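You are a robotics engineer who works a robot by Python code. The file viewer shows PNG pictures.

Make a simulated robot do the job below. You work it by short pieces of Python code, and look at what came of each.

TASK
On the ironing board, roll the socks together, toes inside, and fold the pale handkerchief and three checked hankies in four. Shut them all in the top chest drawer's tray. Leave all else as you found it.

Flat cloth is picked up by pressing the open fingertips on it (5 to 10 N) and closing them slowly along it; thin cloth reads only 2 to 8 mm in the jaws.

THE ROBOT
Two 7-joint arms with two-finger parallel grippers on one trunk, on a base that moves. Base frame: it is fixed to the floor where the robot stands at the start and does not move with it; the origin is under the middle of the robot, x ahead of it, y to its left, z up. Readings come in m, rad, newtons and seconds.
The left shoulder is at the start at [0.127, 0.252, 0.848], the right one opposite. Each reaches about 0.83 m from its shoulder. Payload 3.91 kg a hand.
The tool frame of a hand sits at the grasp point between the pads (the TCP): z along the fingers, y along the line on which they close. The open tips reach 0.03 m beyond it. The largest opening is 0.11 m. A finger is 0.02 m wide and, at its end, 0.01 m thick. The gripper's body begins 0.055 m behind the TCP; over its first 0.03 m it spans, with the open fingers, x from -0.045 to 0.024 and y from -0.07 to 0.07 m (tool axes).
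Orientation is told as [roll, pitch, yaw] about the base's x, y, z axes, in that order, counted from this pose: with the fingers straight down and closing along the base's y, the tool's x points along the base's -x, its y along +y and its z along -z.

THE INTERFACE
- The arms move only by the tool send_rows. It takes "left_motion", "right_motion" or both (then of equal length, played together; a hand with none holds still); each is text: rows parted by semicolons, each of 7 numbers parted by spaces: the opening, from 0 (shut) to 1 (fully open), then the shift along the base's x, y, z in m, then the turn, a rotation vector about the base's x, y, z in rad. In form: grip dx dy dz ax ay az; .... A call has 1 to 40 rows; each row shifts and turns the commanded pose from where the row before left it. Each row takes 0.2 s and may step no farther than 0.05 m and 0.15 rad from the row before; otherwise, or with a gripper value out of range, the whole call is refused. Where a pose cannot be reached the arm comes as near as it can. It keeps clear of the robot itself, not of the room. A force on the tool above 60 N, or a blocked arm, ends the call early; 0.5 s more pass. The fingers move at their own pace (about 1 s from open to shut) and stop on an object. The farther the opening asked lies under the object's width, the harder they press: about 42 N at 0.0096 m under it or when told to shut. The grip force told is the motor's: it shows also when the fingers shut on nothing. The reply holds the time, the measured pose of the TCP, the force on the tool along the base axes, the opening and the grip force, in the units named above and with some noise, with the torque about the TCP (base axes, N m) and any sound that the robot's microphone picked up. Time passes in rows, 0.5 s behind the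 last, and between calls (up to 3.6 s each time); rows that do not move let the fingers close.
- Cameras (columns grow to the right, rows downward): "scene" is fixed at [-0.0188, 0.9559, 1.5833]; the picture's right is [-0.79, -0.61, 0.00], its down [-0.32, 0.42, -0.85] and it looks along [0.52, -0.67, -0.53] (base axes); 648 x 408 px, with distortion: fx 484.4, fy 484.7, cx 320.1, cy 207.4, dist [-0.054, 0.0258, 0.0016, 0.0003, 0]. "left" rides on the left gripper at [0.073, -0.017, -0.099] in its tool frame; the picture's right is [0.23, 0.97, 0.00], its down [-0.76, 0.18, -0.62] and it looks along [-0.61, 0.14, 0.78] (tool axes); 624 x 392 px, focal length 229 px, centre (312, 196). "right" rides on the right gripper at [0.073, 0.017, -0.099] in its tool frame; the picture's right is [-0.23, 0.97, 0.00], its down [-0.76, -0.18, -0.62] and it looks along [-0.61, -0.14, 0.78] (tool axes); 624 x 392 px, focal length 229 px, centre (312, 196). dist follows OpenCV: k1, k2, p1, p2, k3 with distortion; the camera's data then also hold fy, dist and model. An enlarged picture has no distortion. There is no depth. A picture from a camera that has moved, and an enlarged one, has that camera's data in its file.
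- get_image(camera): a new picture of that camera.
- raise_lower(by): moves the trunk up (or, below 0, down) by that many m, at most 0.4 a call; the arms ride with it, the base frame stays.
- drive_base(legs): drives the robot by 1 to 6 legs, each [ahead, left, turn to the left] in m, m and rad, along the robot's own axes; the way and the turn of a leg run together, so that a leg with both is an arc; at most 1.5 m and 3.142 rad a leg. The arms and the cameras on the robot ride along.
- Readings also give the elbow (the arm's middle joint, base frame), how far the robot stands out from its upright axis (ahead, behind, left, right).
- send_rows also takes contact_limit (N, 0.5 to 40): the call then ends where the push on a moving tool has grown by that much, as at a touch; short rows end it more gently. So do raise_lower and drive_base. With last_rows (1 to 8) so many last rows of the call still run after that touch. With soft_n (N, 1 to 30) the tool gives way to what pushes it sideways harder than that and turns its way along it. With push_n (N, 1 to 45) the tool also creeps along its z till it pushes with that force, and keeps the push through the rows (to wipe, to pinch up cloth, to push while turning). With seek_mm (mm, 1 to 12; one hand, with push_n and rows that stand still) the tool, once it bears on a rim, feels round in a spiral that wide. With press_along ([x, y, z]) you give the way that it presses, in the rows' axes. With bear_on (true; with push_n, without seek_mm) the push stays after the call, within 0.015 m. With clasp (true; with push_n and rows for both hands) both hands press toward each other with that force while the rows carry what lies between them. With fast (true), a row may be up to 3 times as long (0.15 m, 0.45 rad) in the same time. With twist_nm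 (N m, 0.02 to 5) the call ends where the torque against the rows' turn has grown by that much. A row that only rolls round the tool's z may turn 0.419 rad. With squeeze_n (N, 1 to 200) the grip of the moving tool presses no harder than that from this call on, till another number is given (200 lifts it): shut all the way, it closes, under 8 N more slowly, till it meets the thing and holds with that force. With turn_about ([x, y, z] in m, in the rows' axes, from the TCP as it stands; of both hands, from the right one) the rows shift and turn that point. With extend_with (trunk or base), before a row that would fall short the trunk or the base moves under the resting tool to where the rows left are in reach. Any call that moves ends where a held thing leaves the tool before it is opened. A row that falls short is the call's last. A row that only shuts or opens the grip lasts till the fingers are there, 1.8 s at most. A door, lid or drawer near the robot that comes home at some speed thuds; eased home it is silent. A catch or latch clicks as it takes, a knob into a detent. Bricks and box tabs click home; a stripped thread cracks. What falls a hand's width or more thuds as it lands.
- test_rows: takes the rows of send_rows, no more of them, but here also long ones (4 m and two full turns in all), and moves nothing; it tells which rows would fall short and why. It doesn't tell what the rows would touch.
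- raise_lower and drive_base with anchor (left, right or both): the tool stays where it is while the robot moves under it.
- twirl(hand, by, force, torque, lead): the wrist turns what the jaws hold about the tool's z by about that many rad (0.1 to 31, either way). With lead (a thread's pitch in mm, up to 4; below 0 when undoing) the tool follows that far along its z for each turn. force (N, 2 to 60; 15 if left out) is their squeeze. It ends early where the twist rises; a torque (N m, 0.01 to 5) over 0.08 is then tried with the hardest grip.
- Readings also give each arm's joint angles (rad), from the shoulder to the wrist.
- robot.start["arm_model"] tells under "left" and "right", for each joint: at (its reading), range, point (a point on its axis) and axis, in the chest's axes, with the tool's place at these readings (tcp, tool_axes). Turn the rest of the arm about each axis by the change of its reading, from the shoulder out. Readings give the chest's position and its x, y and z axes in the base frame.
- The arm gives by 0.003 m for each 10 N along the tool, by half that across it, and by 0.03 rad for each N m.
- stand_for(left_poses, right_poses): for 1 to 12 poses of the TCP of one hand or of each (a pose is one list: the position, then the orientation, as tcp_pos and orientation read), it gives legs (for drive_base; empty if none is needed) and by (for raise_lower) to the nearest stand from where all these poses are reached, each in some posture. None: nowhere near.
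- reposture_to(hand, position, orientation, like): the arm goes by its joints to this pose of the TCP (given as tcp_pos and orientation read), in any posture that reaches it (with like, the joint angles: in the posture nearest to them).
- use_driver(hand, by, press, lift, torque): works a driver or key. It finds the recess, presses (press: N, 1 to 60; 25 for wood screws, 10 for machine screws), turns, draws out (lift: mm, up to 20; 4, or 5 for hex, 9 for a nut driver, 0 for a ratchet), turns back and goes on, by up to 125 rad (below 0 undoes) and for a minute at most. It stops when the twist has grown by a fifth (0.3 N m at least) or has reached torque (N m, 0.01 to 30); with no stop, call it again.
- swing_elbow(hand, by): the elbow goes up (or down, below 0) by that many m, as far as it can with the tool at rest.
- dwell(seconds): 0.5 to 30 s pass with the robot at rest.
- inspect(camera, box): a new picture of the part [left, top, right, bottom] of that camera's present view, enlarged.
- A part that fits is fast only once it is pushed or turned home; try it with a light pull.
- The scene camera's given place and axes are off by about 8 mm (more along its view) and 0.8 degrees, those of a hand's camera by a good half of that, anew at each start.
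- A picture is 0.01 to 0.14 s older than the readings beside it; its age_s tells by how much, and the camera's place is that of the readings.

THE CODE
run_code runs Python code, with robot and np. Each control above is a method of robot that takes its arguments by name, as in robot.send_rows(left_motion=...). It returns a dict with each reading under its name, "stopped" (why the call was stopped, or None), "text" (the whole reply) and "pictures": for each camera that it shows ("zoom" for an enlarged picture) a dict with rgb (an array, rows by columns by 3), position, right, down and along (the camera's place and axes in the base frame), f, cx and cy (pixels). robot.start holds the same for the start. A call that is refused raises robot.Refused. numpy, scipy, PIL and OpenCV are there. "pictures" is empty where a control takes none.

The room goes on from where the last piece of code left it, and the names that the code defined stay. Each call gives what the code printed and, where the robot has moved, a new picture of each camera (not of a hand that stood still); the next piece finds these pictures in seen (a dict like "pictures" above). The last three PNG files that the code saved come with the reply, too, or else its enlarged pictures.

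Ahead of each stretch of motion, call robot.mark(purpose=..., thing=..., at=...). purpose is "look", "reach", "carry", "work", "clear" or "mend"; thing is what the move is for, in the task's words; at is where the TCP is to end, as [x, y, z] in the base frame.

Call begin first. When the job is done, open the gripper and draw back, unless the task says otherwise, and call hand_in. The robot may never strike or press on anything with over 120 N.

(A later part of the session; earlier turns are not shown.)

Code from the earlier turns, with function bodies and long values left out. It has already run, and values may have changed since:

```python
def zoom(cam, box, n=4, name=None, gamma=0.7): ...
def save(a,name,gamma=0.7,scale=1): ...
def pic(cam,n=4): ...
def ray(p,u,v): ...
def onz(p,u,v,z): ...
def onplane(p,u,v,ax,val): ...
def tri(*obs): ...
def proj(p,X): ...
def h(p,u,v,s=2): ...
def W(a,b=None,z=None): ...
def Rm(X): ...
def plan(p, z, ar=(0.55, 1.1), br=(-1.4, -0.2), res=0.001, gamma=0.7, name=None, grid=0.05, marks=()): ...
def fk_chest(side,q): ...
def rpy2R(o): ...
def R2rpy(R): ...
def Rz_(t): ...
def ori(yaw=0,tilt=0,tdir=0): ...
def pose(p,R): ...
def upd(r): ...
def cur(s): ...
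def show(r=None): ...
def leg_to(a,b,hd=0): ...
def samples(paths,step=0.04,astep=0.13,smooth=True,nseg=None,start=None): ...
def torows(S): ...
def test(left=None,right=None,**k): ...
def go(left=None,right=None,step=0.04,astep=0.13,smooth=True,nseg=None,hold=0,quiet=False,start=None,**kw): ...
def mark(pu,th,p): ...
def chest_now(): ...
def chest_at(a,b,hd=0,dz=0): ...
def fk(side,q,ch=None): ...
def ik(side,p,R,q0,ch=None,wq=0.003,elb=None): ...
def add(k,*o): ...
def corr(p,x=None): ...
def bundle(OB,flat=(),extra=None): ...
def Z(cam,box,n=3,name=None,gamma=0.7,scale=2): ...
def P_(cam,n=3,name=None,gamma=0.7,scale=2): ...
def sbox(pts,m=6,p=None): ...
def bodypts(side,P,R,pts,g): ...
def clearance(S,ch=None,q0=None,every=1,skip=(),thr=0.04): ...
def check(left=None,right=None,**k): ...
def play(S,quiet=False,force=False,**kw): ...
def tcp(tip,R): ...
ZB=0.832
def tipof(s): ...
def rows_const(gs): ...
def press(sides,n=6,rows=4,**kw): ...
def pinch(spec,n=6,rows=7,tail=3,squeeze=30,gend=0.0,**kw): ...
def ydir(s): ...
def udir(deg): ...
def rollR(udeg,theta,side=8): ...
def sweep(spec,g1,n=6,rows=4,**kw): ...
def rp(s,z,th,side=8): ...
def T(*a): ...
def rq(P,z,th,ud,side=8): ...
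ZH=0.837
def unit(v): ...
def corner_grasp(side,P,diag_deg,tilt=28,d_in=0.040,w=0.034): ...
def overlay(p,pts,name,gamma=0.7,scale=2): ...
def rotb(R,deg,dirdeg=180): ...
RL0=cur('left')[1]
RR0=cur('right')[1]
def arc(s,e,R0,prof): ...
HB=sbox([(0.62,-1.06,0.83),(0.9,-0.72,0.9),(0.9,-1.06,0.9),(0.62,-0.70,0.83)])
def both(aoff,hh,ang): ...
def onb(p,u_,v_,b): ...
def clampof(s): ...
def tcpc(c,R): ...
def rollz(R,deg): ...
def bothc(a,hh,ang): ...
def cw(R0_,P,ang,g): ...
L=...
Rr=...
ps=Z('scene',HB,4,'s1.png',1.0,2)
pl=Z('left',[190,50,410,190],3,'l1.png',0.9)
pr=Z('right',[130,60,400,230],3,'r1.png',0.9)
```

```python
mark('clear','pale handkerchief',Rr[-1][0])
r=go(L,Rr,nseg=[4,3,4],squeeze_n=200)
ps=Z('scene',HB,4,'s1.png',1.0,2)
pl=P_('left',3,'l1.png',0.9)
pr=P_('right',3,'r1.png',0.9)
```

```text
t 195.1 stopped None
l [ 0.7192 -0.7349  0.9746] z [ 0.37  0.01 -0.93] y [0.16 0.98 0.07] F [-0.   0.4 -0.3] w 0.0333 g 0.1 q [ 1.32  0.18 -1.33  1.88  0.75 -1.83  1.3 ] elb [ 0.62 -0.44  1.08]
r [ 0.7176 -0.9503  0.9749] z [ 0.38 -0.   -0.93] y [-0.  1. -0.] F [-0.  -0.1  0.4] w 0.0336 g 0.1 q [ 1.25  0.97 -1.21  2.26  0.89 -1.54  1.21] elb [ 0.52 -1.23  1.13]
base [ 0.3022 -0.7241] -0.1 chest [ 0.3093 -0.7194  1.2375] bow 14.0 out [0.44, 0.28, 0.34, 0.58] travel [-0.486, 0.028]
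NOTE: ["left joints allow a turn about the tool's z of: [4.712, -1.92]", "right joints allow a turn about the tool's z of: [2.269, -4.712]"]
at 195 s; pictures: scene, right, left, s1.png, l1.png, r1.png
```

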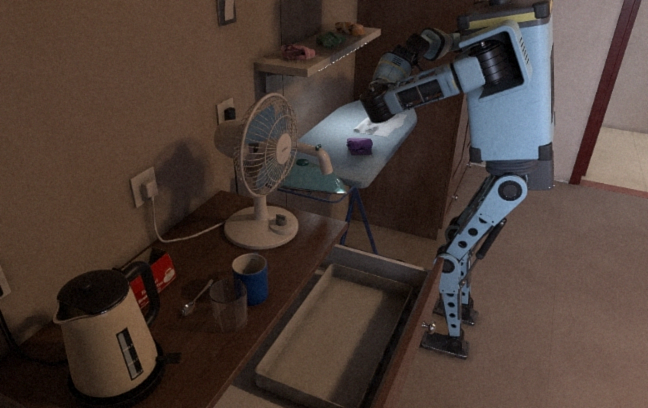

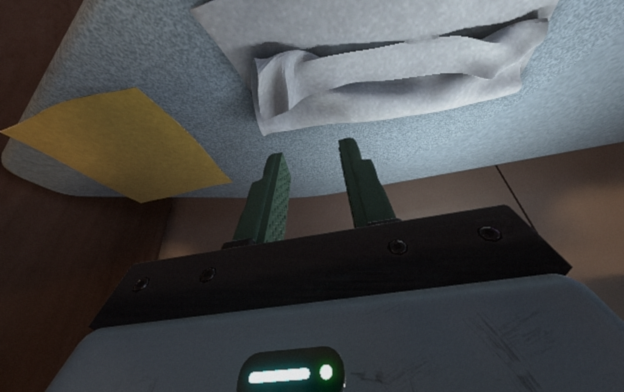

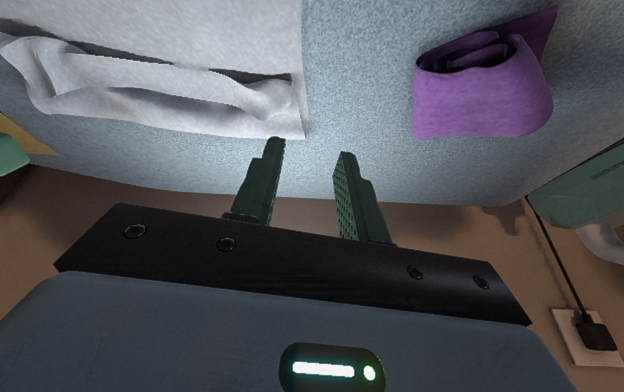

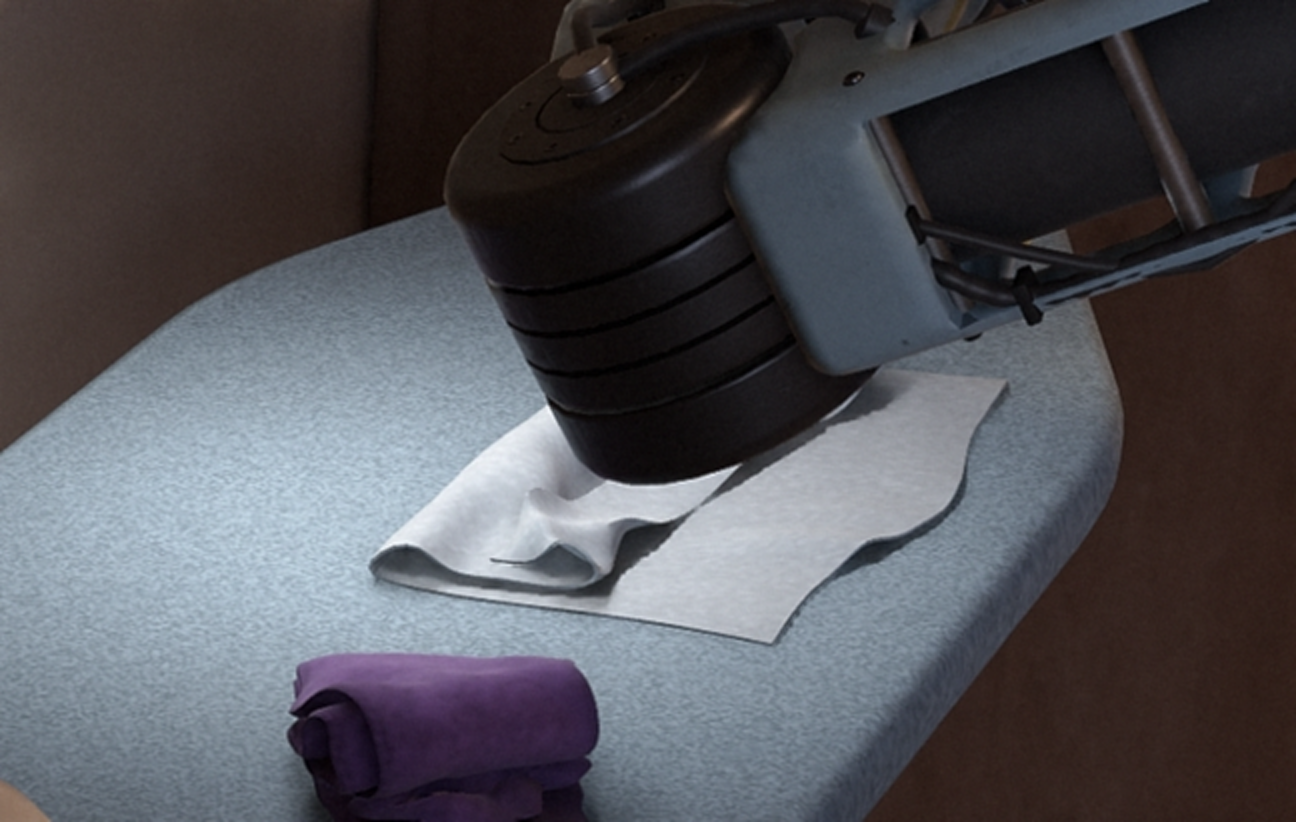

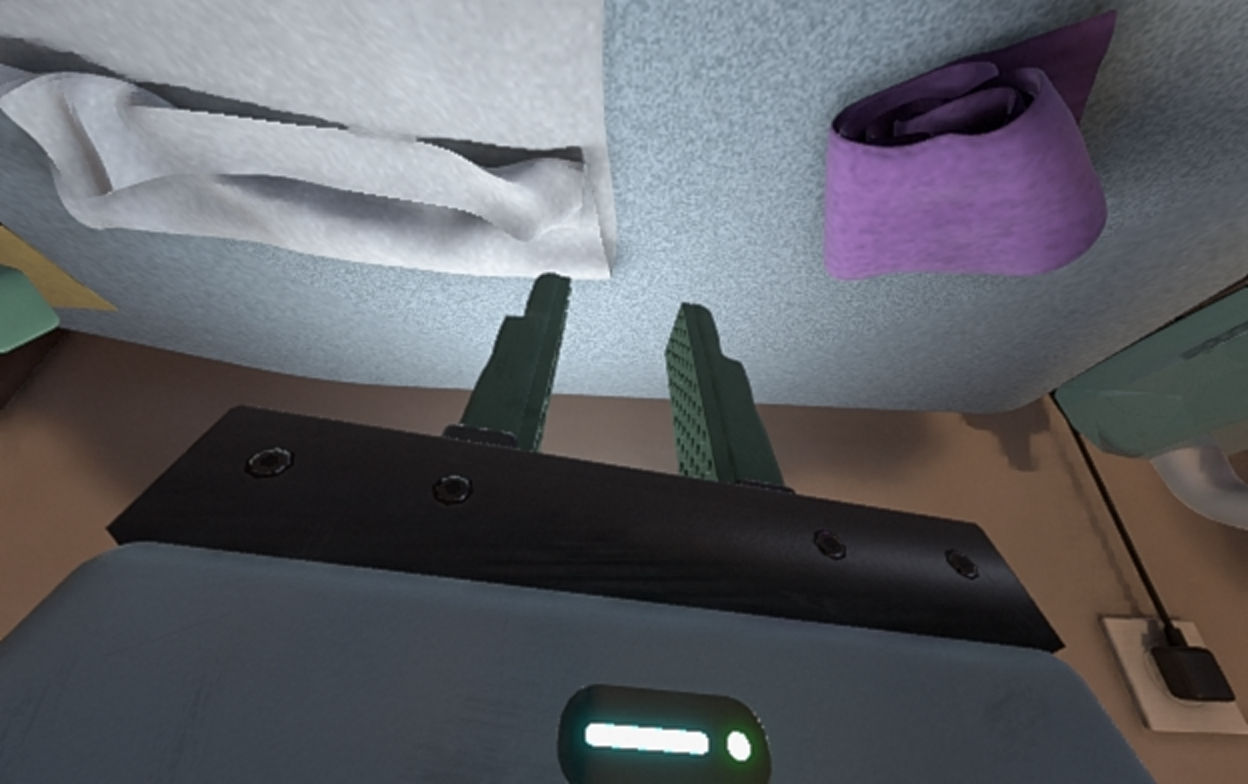

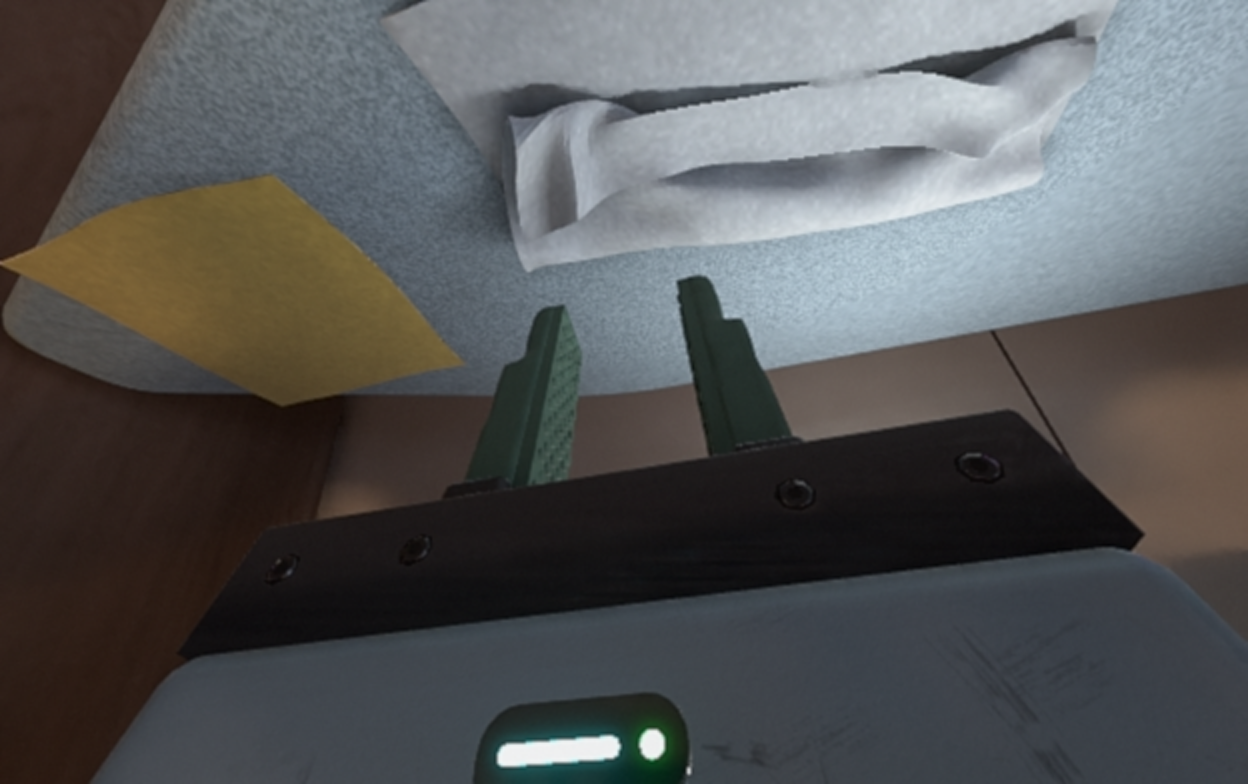

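```python
zl=Z('left',[0,10,330,160],3,'l1.png',1.1)
zr=Z('right',[235,0,565,150],3,'r1.png',1.1)
zs=Z('scene',[350,108,410,140],6,'s1.png',1.2)
print(T(h(pl,528,238),h(pr,980,156),h(ps,533,490)))
print(T(h(pl,108,192),h(pr,578,218)))
print(T(h(pl,610,277),h(pr,1042,178),h(ps,372,565)))
print(T(h(pl,80,222),h(pr,528,268)))
print(T(h(pl,582,160),h(pr,1094,42),h(ps,600,575)))
for s in ('left','right'):
    print([ (np.round(j['range'],2)) for j in robot.start['arm_model'][s]['joints']] if 'joints' in robot.start['arm_model'][s] else robot.start['arm_model'][s])
```

```text
(array([ 0.7765, -0.7853,  0.8574]), [0.0021, 0.0011, 0.0015])
(array([ 0.7565, -0.9676,  0.8637]), [0.0029, 0.0029])
(array([ 0.8134, -0.7386,  0.8435]), [0.0044, 0.0032, 0.0026])
(array([ 0.779 , -1.0014,  0.8614]), [0.0016, 0.0016])
(array([ 0.7415, -0.756 ,  0.8458]), [0.0007, 0.0021, 0.0024])
{'at': [1.33919, 2.26806, -0.28239, 2.33909, 2.24729, -1.44304, 0.42953], 'range': [[-1.15192, 2.96706], [-0.40143, 2.56563], [-2.56563, 2.56563], [0.03491, 2.51327], [-2.86234, 2.86234], [-2.00713, 2.00713], [-3.00197, 3.00197]], 'point': [[0.02, 0.182, 0.0], [0.02, 0.252, 0.0], [-0.0424, 0.3285, 0.0147], [-0.1752, 0.5125, 0.0756], [-0.1068, 0.493, 0.1498], [0.0483, 0.4086, 0.2615], [0.0865, 0.409, 0.2219]], 'axis': [[0.0, -1.0, 0.0], [0.2295, 0.0, 0.9733], [0.625, -0.7666, -0.1474], [0.6526, 0.6167, -0.4401], [-0.7423, 0.404, -0.5345], [-0.2902, -0.9129, -0.2871], [-0.6937, -0.006, 0.7203]], 'slides': [False, False, False, False, False, False, False], 'tcp': [0.1801, 0.4098, 0.1246], 'tool_axes': [[-0.7202, -0.0092, -0.6937], [-0.0108, 0.9999, -0.0021], [0.6937, 0.006, -0.7203]]}
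{'at': [2.79968, -0.04241, -1.26851, 1.4666, -1.11561, 1.87309, -1.49418], 'range': [[-1.15192, 2.96706], [-0.40143, 2.56563], [-2.56563, 2.56563], [0.03491, 2.51327], [-2.86234, 2.86234], [-2.00713, 2.00713], [-3.00197, 3.00197]], 'point': [[0.02, -0.182, 0.0], [0.02, -0.252, 0.0], [0.0535, -0.2478, 0.094], [0.1227, -0.2092, 0.3151], [0.1083, -0.1173, 0.3586], [0.0545, 0.0818, 0.3919], [0.0925, 0.0816, 0.3522]], 'axis': [[0.0, -1.0, 0.0], [0.9421, 0.0, -0.3354], [0.3351, 0.0425, 0.9412], [-0.8951, -0.2974, 0.3321], [-0.2576, 0.953, 0.1592], [-0.7203, -0.0796, -0.6891], [0.6915, -0.0048, -0.7223]], 'slides': [False, False, False, False, False, False, False], 'tcp': [0.1858, 0.0809, 0.2546], 'tool_axes': [[-0.7224, -0.003, -0.6915], [0.0011, 1.0, -0.0056], [0.6915, -0.0048, -0.7223]]}
at 195 s; pictures: l1.png, r1.png, s1.png
```

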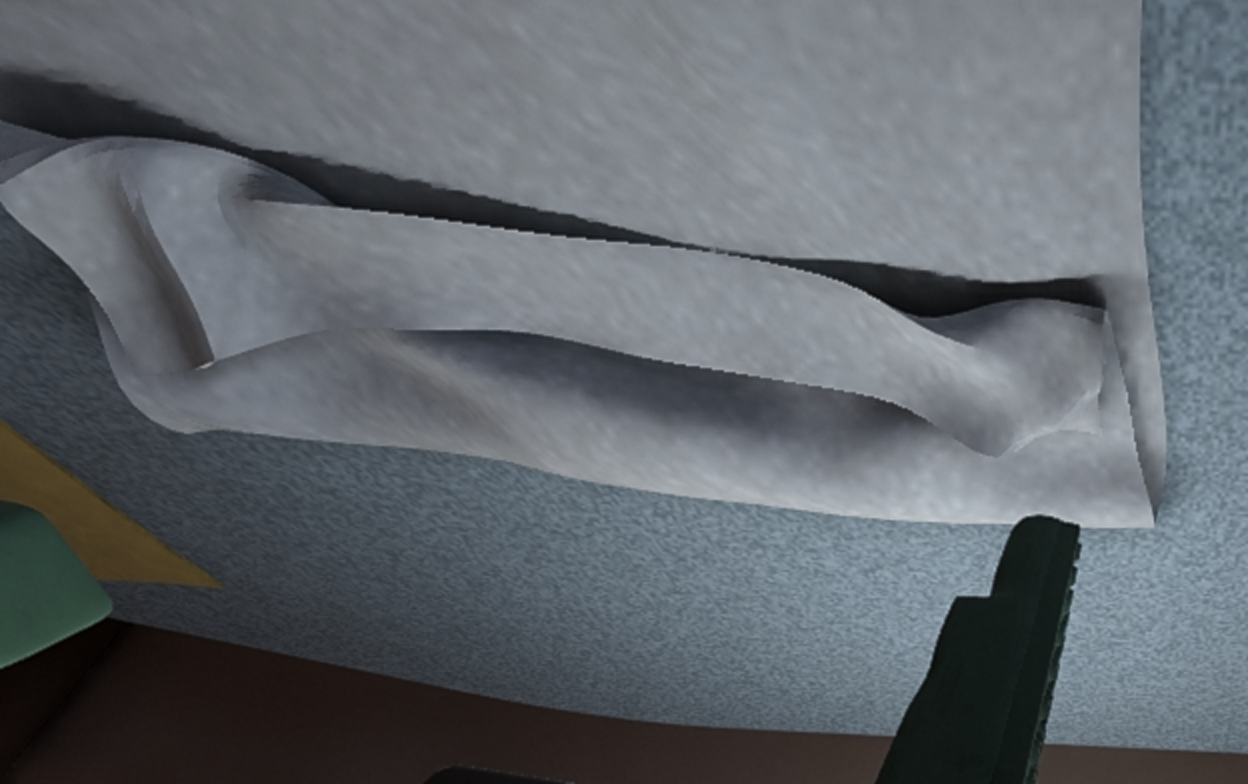

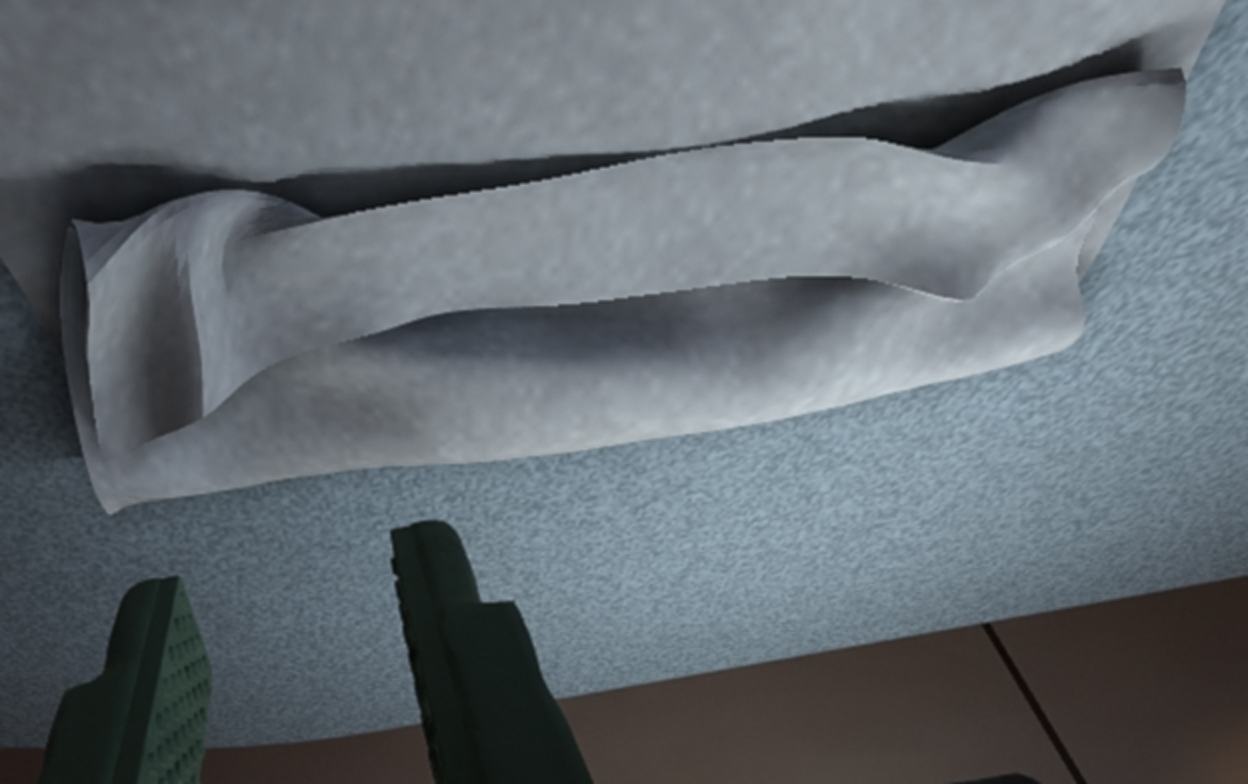

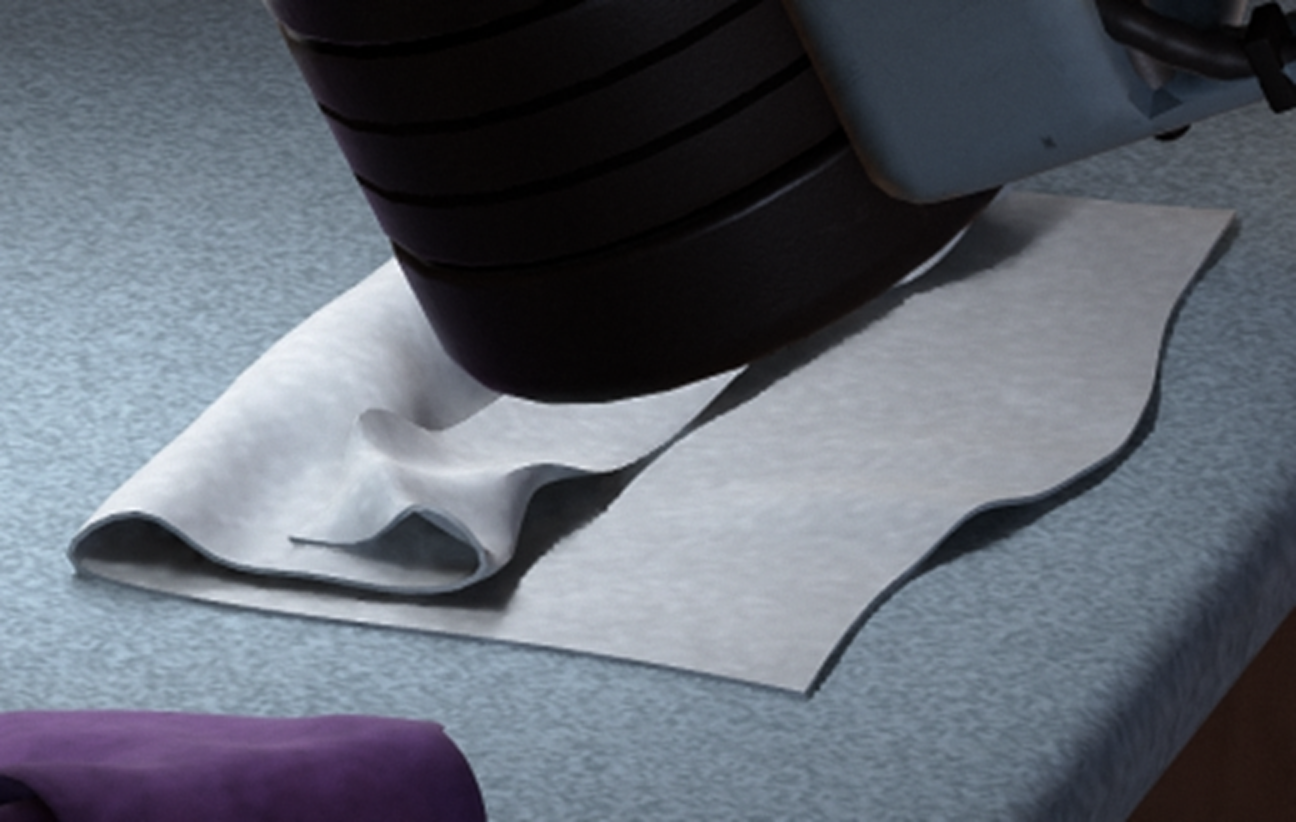

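```python
print('cams',Rm(zl['position']),Rm(zr['position']))
for nm,pts in (('edge',[(215,362),(340,329),(500,331),(700,368),(880,398),(995,455),(1095,432)]),('curl',[(130,137),(330,206),(500,230),(700,249),(850,285),(1040,300)]),('fold',[(190,431),(400,445),(700,496),(900,519),(1153,525)])):
    for hh in (0.012,0.022):
        print(nm,hh,[tuple(np.round(Rm(onz(zl,u/2,v/2,ZB+0.003+hh))[:2],3)) for u,v in pts])
for nm,pts in (('edge',[(140,447),(205,415),(300,352),(450,312),(650,295),(820,276),(965,300)]),('fold',[(110,512),(400,466),(700,432),(900,392),(1082,335)])):
    for hh in (0.012,0.022):
        print('R',nm,hh,[tuple(np.round(Rm(onz(zr,u/2,v/2,ZB+0.003+hh))[:2],3)) for u,v in pts])
print('scene corner',Rm(onz(zs,290/2,540/2,ZB+0.008)),T(h(zs,290,540),h(zl,1098,432)), T(h(zs,440,430),h(zl,900,405)))
for tl in (0,-8):
    R=ori(0,tl,0)
    L=[(tcp([0.79,-0.80,ZH+0.05],R),R,0.6),(tcp([0.79,-0.80,ZH+0.013],R),R,0.6),(tcp([0.68,-0.80,ZH+0.007],R),R,0.6)]
    Rr=[(tcp([0.785,-0.965,ZH+0.05],R),R,0.5),(tcp([0.785,-0.965,ZH+0.013],R),R,0.5),(tcp([0.68,-0.965,ZH+0.007],R),R,0.5)]
    check(L,Rr)
```

```text
cams [ 0.6129 -0.74    1.0399] [ 0.617  -0.9333  1.0357]
edge 0.012 [(np.float64(0.774), np.float64(-0.988)), (np.float64(0.762), np.float64(-0.947)), (np.float64(0.759), np.float64(-0.907)), (np.float64(0.767), np.float64(-0.861)), (np.float64(0.773), np.float64(-0.816)), (np.float64(0.79), np.float64(-0.788)), (np.float64(0.78), np.float64(-0.759))]
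edge 0.022 [(np.float64(0.766), np.float64(-0.975)), (np.float64(0.754), np.float64(-0.937)), (np.float64(0.752), np.float64(-0.898)), (np.float64(0.759), np.float64(-0.854)), (np.float64(0.765), np.float64(-0.812)), (np.float64(0.781), np.float64(-0.785)), (np.float64(0.771), np.float64(-0.758))]
curl 0.012 [(np.float64(0.718), np.float64(-0.957)), (np.float64(0.73), np.float64(-0.926)), (np.float64(0.733), np.float64(-0.891)), (np.float64(0.735), np.float64(-0.847)), (np.float64(0.741), np.float64(-0.815)), (np.float64(0.742), np.float64(-0.771))]
curl 0.022 [(np.float64(0.713), np.float64(-0.945)), (np.float64(0.724), np.float64(-0.916)), (np.float64(0.727), np.float64(-0.883)), (np.float64(0.728), np.float64(-0.842)), (np.float64(0.734), np.float64(-0.811)), (np.float64(0.735), np.float64(-0.769))]
fold 0.012 [(np.float64(0.799), np.float64(-1.017)), (np.float64(0.799), np.float64(-0.959)), (np.float64(0.813), np.float64(-0.88)), (np.float64(0.818), np.float64(-0.821)), (np.float64(0.815), np.float64(-0.742))]
fold 0.022 [(np.float64(0.789), np.float64(-1.002)), (np.float64(0.79), np.float64(-0.948)), (np.float64(0.803), np.float64(-0.873)), (np.float64(0.808), np.float64(-0.817)), (np.float64(0.804), np.float64(-0.742))]
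R edge 0.012 [(np.float64(0.772), np.float64(-0.99)), (np.float64(0.767), np.float64(-0.971)), (np.float64(0.756), np.float64(-0.943)), (np.float64(0.755), np.float64(-0.906)), (np.float64(0.764), np.float64(-0.858)), (np.float64(0.77), np.float64(-0.817)), (np.float64(0.787), np.float64(-0.777))]
R edge 0.022 [(np.float64(0.764), np.float64(-0.987)), (np.float64(0.759), np.float64(-0.969)), (np.float64(0.748), np.float64(-0.942)), (np.float64(0.748), np.float64(-0.907)), (np.float64(0.756), np.float64(-0.862)), (np.float64(0.762), np.float64(-0.823)), (np.float64(0.778), np.float64(-0.785))]
R fold 0.012 [(np.float64(0.792), np.float64(-1.007)), (np.float64(0.8), np.float64(-0.922)), (np.float64(0.813), np.float64(-0.837)), (np.float64(0.814), np.float64(-0.782)), (np.float64(0.808), np.float64(-0.739))]
R fold 0.022 [(np.float64(0.783), np.float64(-1.003)), (np.float64(0.79), np.float64(-0.923)), (np.float64(0.802), np.float64(-0.842)), (np.float64(0.804), np.float64(-0.79)), (np.float64(0.798), np.float64(-0.75))]
scene corner [ 0.7801 -0.7618  0.84  ] (array([ 0.7806, -0.7583,  0.8429]), [0.002, 0.002]) (array([ 0.7707, -0.8103,  0.8477]), [0.0025, 0.0025])
TEST 9 rows: every row is in reach
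left ik err 0.0000 q [ 1.14 -0.03 -1.3   1.48  0.86 -1.74  1.35] elb [ 0.59 -0.51  1.03]
right ik err 0.0000 q [ 1.12  0.92 -1.26  2.03  1.09 -1.51  1.06] elb [ 0.51 -1.22  1.1 ]
hands (0.025, 'body', 'body', 4)
near: {('left', 'shelf'): (0.026, 'wrist', 4), ('right', 'shelf'): (0.031, 'wrist', 4)}
TEST 10 rows: every row is in reach
left ik err 0.0000 q [ 1.14 -0.06 -1.25  1.36  0.96 -1.77  1.27] elb [ 0.59 -0.52  1.03]
right ik err 0.0000 q [ 1.14  0.87 -1.25  1.92  1.22 -1.59  0.99] elb [ 0.52 -1.21  1.09]
hands (0.025, 'body', 'body', 10)
near: {('left', 'shelf'): (0.016, 'wrist', 6), ('right', 'shelf'): (0.02, 'wrist', 6)}
at 195 s; pictures: scene
```

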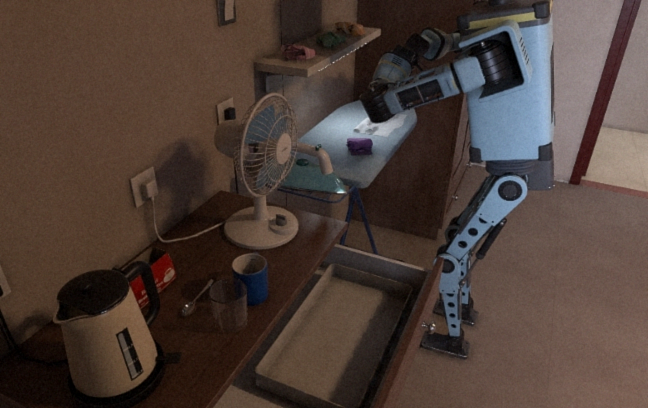

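```python
RLk=ori(0,4,-90);RRk=ori(0,4,90)
def kl(a,hh,g=0.32): return (tcp([a,-0.8065,ZH+hh],RLk),RLk,g)
def kr(a,hh,g=0.18): return (tcp([a,-0.961,ZH+hh],RRk),RRk,g)
RLm=ori(0,8,-30);RRm=ori(0,8,30)
L=[(tcp([0.785,-0.80,ZH+0.055],RLm),RLm,0.32),kl(0.797,0.028),kl(0.797,0.016)]
Rr=[(tcp([0.772,-0.961,ZH+0.06],RRm),RRm,0.18),kr(0.781,0.033),kr(0.781,0.021)]
check(L,Rr,step=[0.035,0.012,0.008])
```

```text
TEST 8 rows: every row is in reach
left ik err 0.0000 q [ 1.29 -0.15 -1.21  0.99  0.94 -1.55  1.02] elb [ 0.61 -0.54  1.08]
right ik err 0.0000 q [ 1.23  0.77 -1.21  1.66  1.21 -1.49  0.82] elb [ 0.55 -1.18  1.1 ]
hands (0.032, 'body', 'body', 8)
near: {('left', 'shelf'): (0.025, 'wrist', 6), ('right', 'shelf'): (0.038, 'wrist', 6)}
at 195 s; pictures: scene
```

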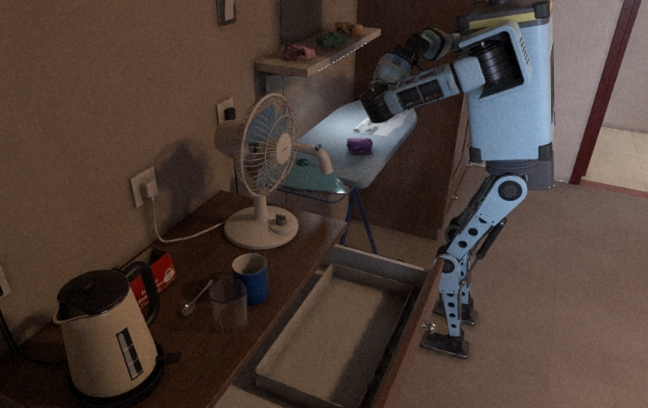

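```python
mark('mend','pale handkerchief',Rr[-1][0])
r=go(L,Rr,step=[0.035,0.012,0.008])
zl=Z('left',[190,30,420,175],3,'l1.png',1.0)
zr=Z('right',[215,30,445,175],3,'r1.png',1.0)
zs=Z('scene',[350,108,410,140],6,'s1.png',1.2)
```

```text
t 197.3 stopped None
l [ 0.797  -0.8038  0.8832] z [ 0.   -0.07 -1.  ] y [-0.    1.   -0.07] F [0.1 0.4 0.2] w 0.0333 g 0.1 q [ 1.28 -0.14 -1.2   0.99  0.92 -1.56  1.02] elb [ 0.61 -0.54  1.08]
r [ 0.7817 -0.9636  0.8881] z [-0.    0.07 -1.  ] y [0.01 1.   0.07] F [-0.  -0.1  0.4] w 0.0195 g 0.1 q [ 1.25  0.77 -1.24  1.65  1.22 -1.48  0.83] elb [ 0.55 -1.18  1.1 ]
base [ 0.3022 -0.7241] -0.1 chest [ 0.3091 -0.7194  1.2376] bow 14.0 out [0.54, 0.28, 0.32, 0.54] travel [-0.486, 0.028]
NOTE: ["left joints allow a turn about the tool's z of: [4.014, -2.094]", "right joints allow a turn about the tool's z of: [2.269, -3.84]"]
at 197 s; pictures: scene, right, left, l1.png, r1.png, s1.png
```

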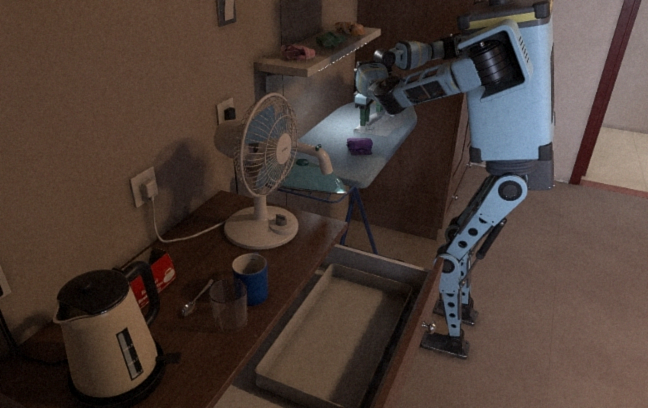

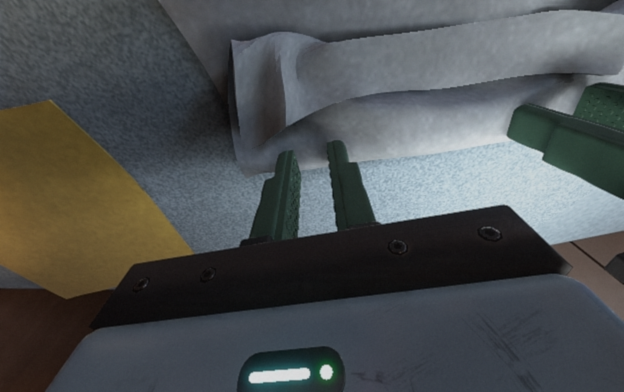

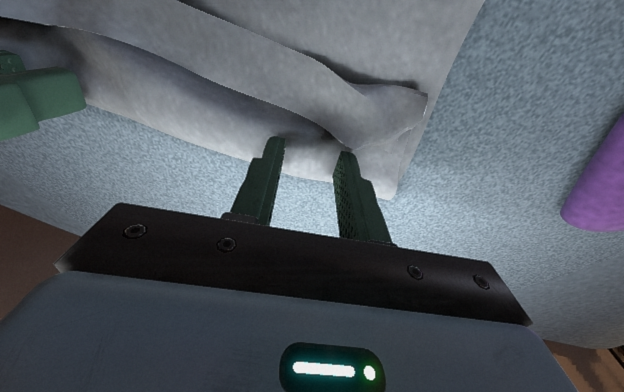

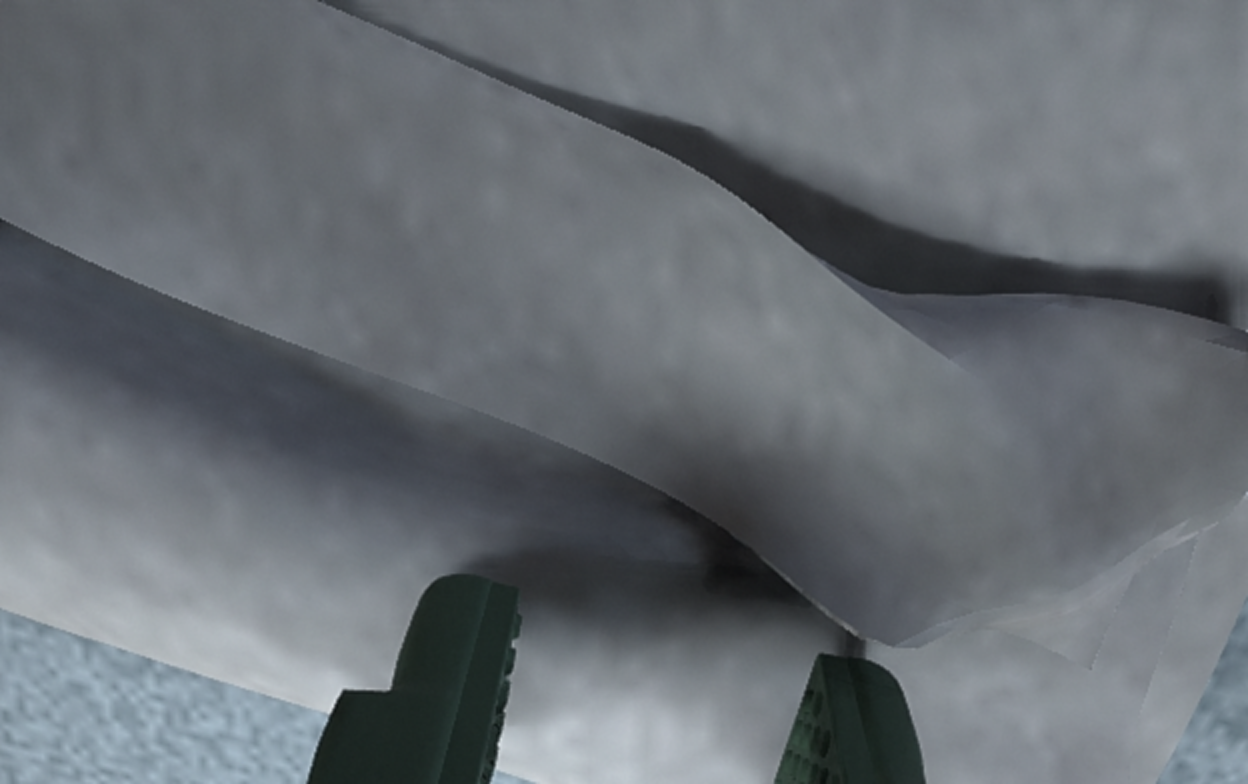

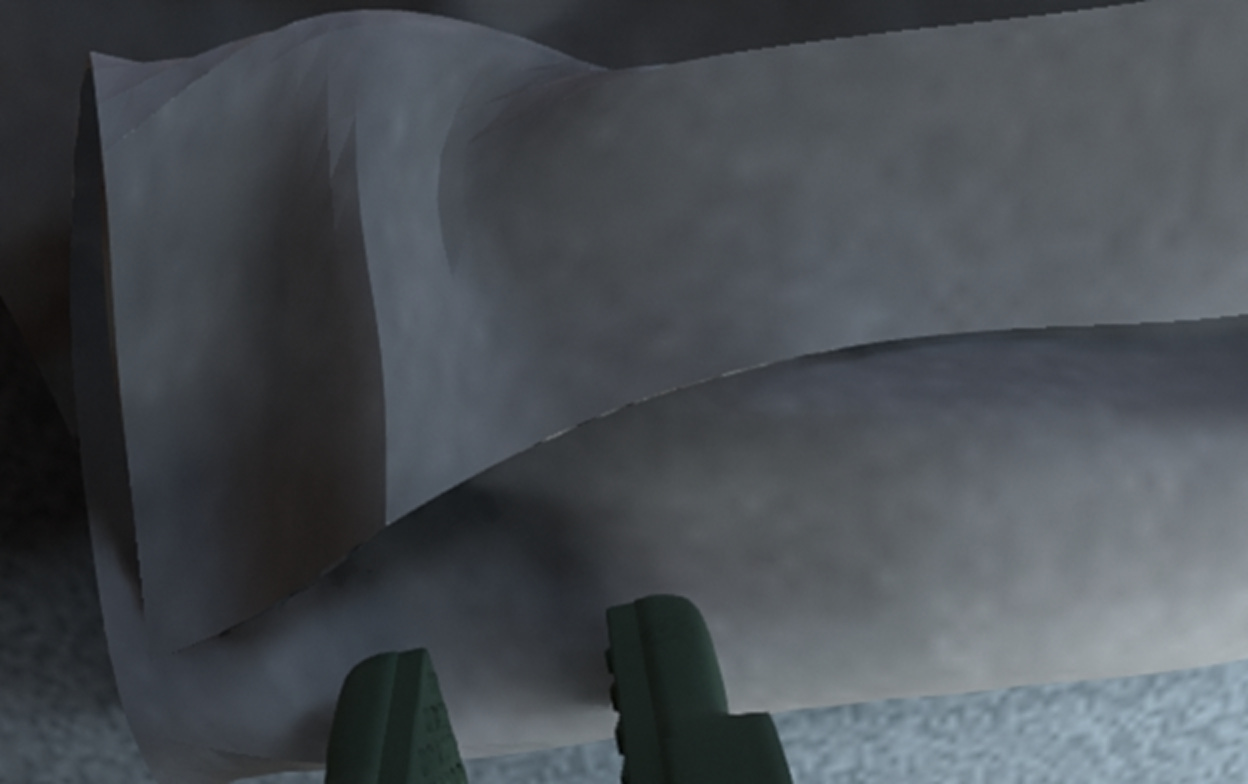

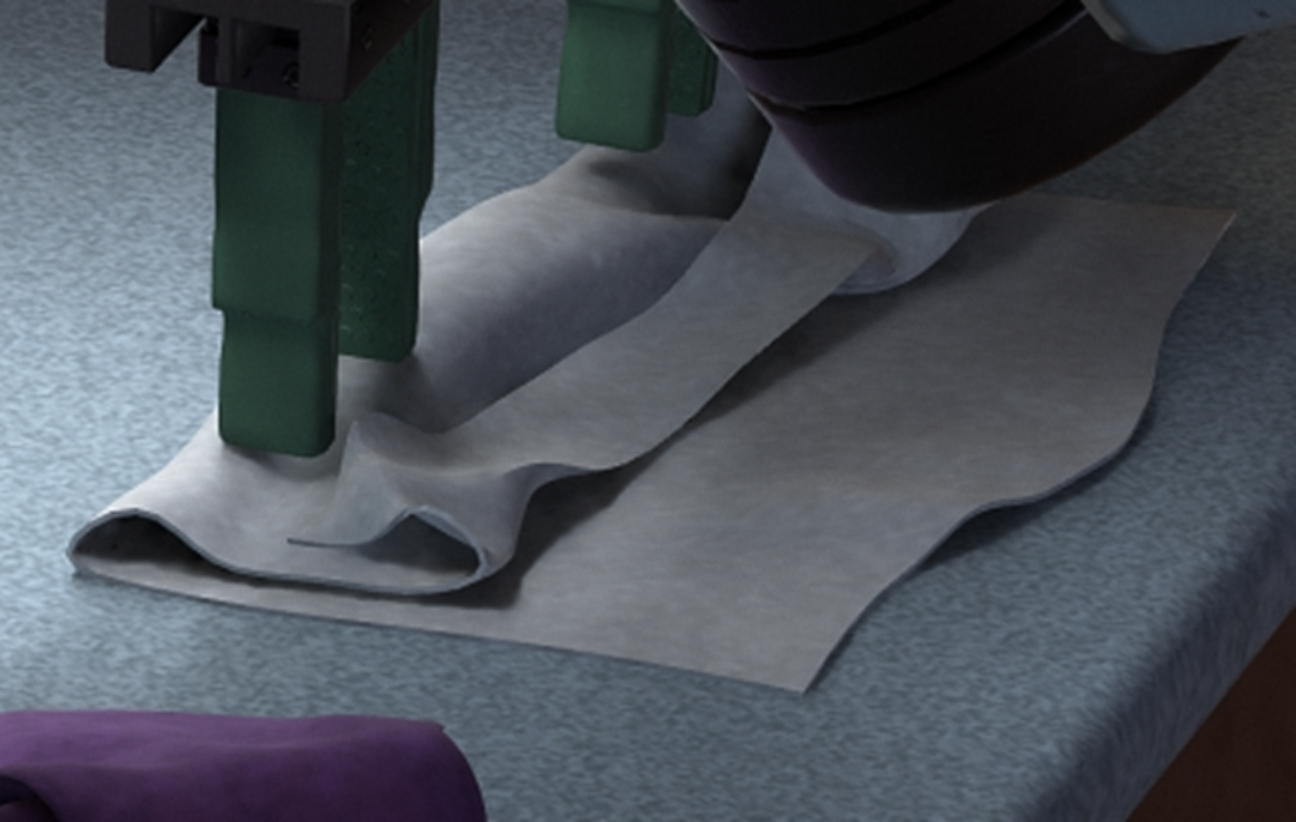

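```python
def curve3(pa,ptsa,pb,ptsb):
    """for points on a curve in picture a, the 3D points on the same curve (polyline) in picture b"""
    ptsb=np.array(ptsb,float);dense=np.concatenate([np.linspace(ptsb[i],ptsb[i+1],25) for i in range(len(ptsb)-1)])
    out=[]
    for u,v in ptsa:
        best=min(((T(h(pa,u,v),h(pb,*q))) for q in dense),key=lambda t:t[1][0])
        out.append(best);print((u,v),best)
    return out
edge_s=[(290,542),(335,500),(355,422),(385,412),(440,432),(520,388),(600,340),(660,300),(722,225),(770,135)]
edge_l=[(1092,668),(1000,628),(900,645),(760,565),(640,478),(400,380),(200,302),(0,218)]
curve3(zs,[(355,422),(440,432),(520,388),(600,340),(660,300)],zl,edge_l)
edge_r=[(175,652),(385,527),(560,432),(830,355),(1030,328),(1248,315)]
curve3(zs,[(660,300),(722,225),(750,175)],zr,edge_r)
print('tips',T(h(zs,330,452),h(zl,880,660)),T(h(zs,410,357),h(zl,500,580)),T(h(zs,660,148),h(zr,680,598)),tipof('left'),tipof('right'))
print('ridge R',T(h(zr,385,527),h(pl,108,192)))
```

```text
(355, 422) (array([ 0.7797, -0.7932,  0.8519]), [0.0, 0.0])
(440, 432) (array([ 0.7751, -0.8295,  0.8376]), [0.0, 0.0])
(520, 388) (array([ 0.7721, -0.8678,  0.8332]), [0.0, 0.0])
(600, 340) (array([ 0.766 , -0.8908,  0.8363]), [0.0018, 0.0018])
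(660, 300) (array([ 0.7576, -0.8849,  0.8491]), [0.0065, 0.0065])
(660, 300) (array([ 0.7585, -0.9095,  0.8388]), [0.0, 0.0])
(722, 225) (array([ 0.7659, -0.972 ,  0.8315]), [0.0, 0.0])
(750, 175) (array([ 0.7559, -0.9547,  0.8495]), [0.0, 0.0])
tips (array([ 0.7833, -0.7841,  0.8499]), [0.0023, 0.0023]) (array([ 0.7841, -0.8287,  0.8526]), [0.0025, 0.0025]) (array([ 0.7713, -0.9403,  0.8579]), [0.0011, 0.0011]) [ 0.7971 -0.8059  0.8533] [ 0.7816 -0.9616  0.8582]
ridge R (array([ 0.7559, -0.9669,  0.866 ]), [0.0022, 0.0022])
at 197 s; pictures: none, as the robot has not moved
```

```python
S=330/624  # zoom scale of the earlier enlarged pictures
old_l=[(u*S,20+ (v-392)*S+150) for u,v in [(215,362),(280,340),(340,329),(420,329),(500,331),(600,348),(700,368),(800,385),(880,398),(940,425),(995,455)]]
old_r=[(470+u*S,(v-392)*S+150) for u,v in [(140,447),(205,415),(250,378),(300,352),(380,330),(450,312),(550,305),(650,295),(820,276),(965,300)]]
print(np.round(old_l),np.round(old_r))
_=curve3(zl,[(900,645),(760,565),(640,478),(400,380),(200,302),(0,218)],pl,old_l)
_=curve3(zr,[(175,652),(385,527),(560,432),(830,355),(1030,328),(1248,315)],pr,old_r)
```

```text
[[114. 154.]
 [148. 142.]
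 [180. 137.]
 [222. 137.]
 [264. 138.]
 [317. 147.]
 [370. 157.]
 [423. 166.]
 [465. 173.]
 [497. 187.]
 [526. 203.]] [[544. 179.]
 [578. 162.]
 [602. 143.]
 [629. 129.]
 [671. 117.]
 [708. 108.]
 [761. 104.]
 [814.  99.]
 [904.  89.]
 [980. 101.]]
(900, 645) (array([ 0.782 , -0.7838,  0.8371]), [0.0077, 0.0077])
(760, 565) (array([ 0.7947, -0.7962,  0.8089]), [0.0001, 0.0001])
(640, 478) (array([ 0.7896, -0.8161,  0.8017]), [0.0001, 0.0001])
(400, 380) (array([ 0.7882, -0.8545,  0.7919]), [0.0001, 0.0001])
(200, 302) (array([ 0.7851, -0.885 ,  0.7912]), [0.0, 0.0])
(0, 218) (array([ 0.7817, -0.9144,  0.7894]), [0.0002, 0.0002])
(175, 652) (array([ 0.7842, -1.004 ,  0.7936]), [0.0125, 0.0125])
(385, 527) (array([ 0.7866, -0.9797,  0.7732]), [0.0002, 0.0002])
(560, 432) (array([ 0.7836, -0.9461,  0.758 ]), [0.0001, 0.0001])
(830, 355) (array([ 0.7838, -0.8968,  0.7552]), [0.0002, 0.0002])
(1030, 328) (array([ 0.7877, -0.8621,  0.7578]), [0.0, 0.0])
(1248, 315) (array([ 0.7968, -0.8216,  0.7538]), [0.0002, 0.0002])
at 197 s; pictures: none, as the robot has not moved
```

```python
old_l=[(108,192),(150,180),(200,175),(250,175),(330,183),(400,195),(465,210),(500,228),(528,238)]
old_r=[(545,233),(578,218),(630,185),(700,168),(800,158),(880,148),(930,146),(980,156)]
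_=curve3(zl,[(900,645),(760,565),(640,478),(400,380),(200,302),(0,218)],pl,old_l)
_=curve3(zr,[(175,652),(385,527),(560,432),(830,355),(1030,328),(1248,315)],pr,old_r)
# near line (the curl)
_=curve3(zl,[(950,360),(820,260),(660,155),(500,85),(330,5)],pl,[(130,100),(200,110),(300,122),(400,135),(450,150),(480,170),(510,180)])
```

```text
(900, 645) (array([ 0.78  , -0.7841,  0.8565]), [0.0006, 0.0006])
(760, 565) (array([ 0.7779, -0.8006,  0.8511]), [0.0001, 0.0001])
(640, 478) (array([ 0.7737, -0.816 ,  0.8459]), [0.0002, 0.0002])
(400, 380) (array([ 0.7721, -0.8447,  0.8403]), [0.0001, 0.0001])
(200, 302) (array([ 0.7705, -0.8679,  0.8379]), [0.0001, 0.0001])
(0, 218) (array([ 0.767 , -0.8893,  0.8392]), [0.0002, 0.0002])
(175, 652) (array([ 0.7629, -0.9904,  0.8578]), [0.0042, 0.0042])
(385, 527) (array([ 0.7559, -0.9683,  0.8597]), [0.0001, 0.0001])
(560, 432) (array([ 0.7537, -0.9486,  0.8522]), [0.0002, 0.0002])
(830, 355) (array([ 0.755 , -0.9189,  0.8472]), [0.0001, 0.0001])
(1030, 328) (array([ 0.7579, -0.8977,  0.8462]), [0.0003, 0.0003])
(1248, 315) (array([ 0.7639, -0.8724,  0.8434]), [0.0, 0.0])
(950, 360) (array([ 0.7517, -0.7891,  0.8507]), [0.001, 0.001])
(820, 260) (array([ 0.7472, -0.8036,  0.8493]), [0.0, 0.0])
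(660, 155) (array([ 0.7437, -0.8212,  0.8405]), [0.0001, 0.0001])
(500, 85) (array([ 0.7423, -0.8386,  0.8361]), [0.0, 0.0])
(330, 5) (array([ 0.7397, -0.8557,  0.8378]), [0.0, 0.0])
at 197 s; pictures: none, as the robot has not moved
```

```python
def kr(a,hh,g=0.18): return (tcp([a,-0.9555,ZH+hh],RRk),RRk,g)
L=[kl(0.790,0.009),kl(0.776,0.0065),kl(0.748,0.0075)]
Rr=[kr(0.769,0.012),kr(0.755,0.008),kr(0.724,0.008)]
mark('mend','pale handkerchief',Rr[-1][0])
r=go(L,Rr,step=0.008)
zl=Z('left',[190,30,420,175],3,'l1.png',1.0)
zr=Z('right',[215,30,445,175],3,'r1.png',1.0)
zs=Z('scene',[350,108,410,140],6,'s1.png',1.2)
```

```text
t 199.9 stopped None
l [ 0.7481 -0.8046  0.8744] z [-0.   -0.07 -1.  ] y [ 0.01  1.   -0.07] F [0.1 0.4 0.1] w 0.0333 g 0.1 q [ 1.21 -0.07 -1.24  1.23  0.91 -1.6   1.16] elb [ 0.6  -0.52  1.05]
r [ 0.7246 -0.9575  0.8748] z [-0.    0.07 -1.  ] y [-0.    1.    0.07] F [0.1 0.2 0.5] w 0.0195 g 0.0 q [ 1.17  0.86 -1.25  1.86  1.17 -1.45  0.95] elb [ 0.53 -1.2   1.1 ]
base [ 0.3022 -0.7241] -0.1 chest [ 0.3089 -0.7194  1.2379] bow 13.9 out [0.49, 0.28, 0.31, 0.56] travel [-0.486, 0.028]
NOTE: ["left joints allow a turn about the tool's z of: [4.189, -2.094]", "right joints allow a turn about the tool's z of: [2.094, -4.014]"]
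at 200 s; pictures: scene, right, left, l1.png, r1.png, s1.png
```

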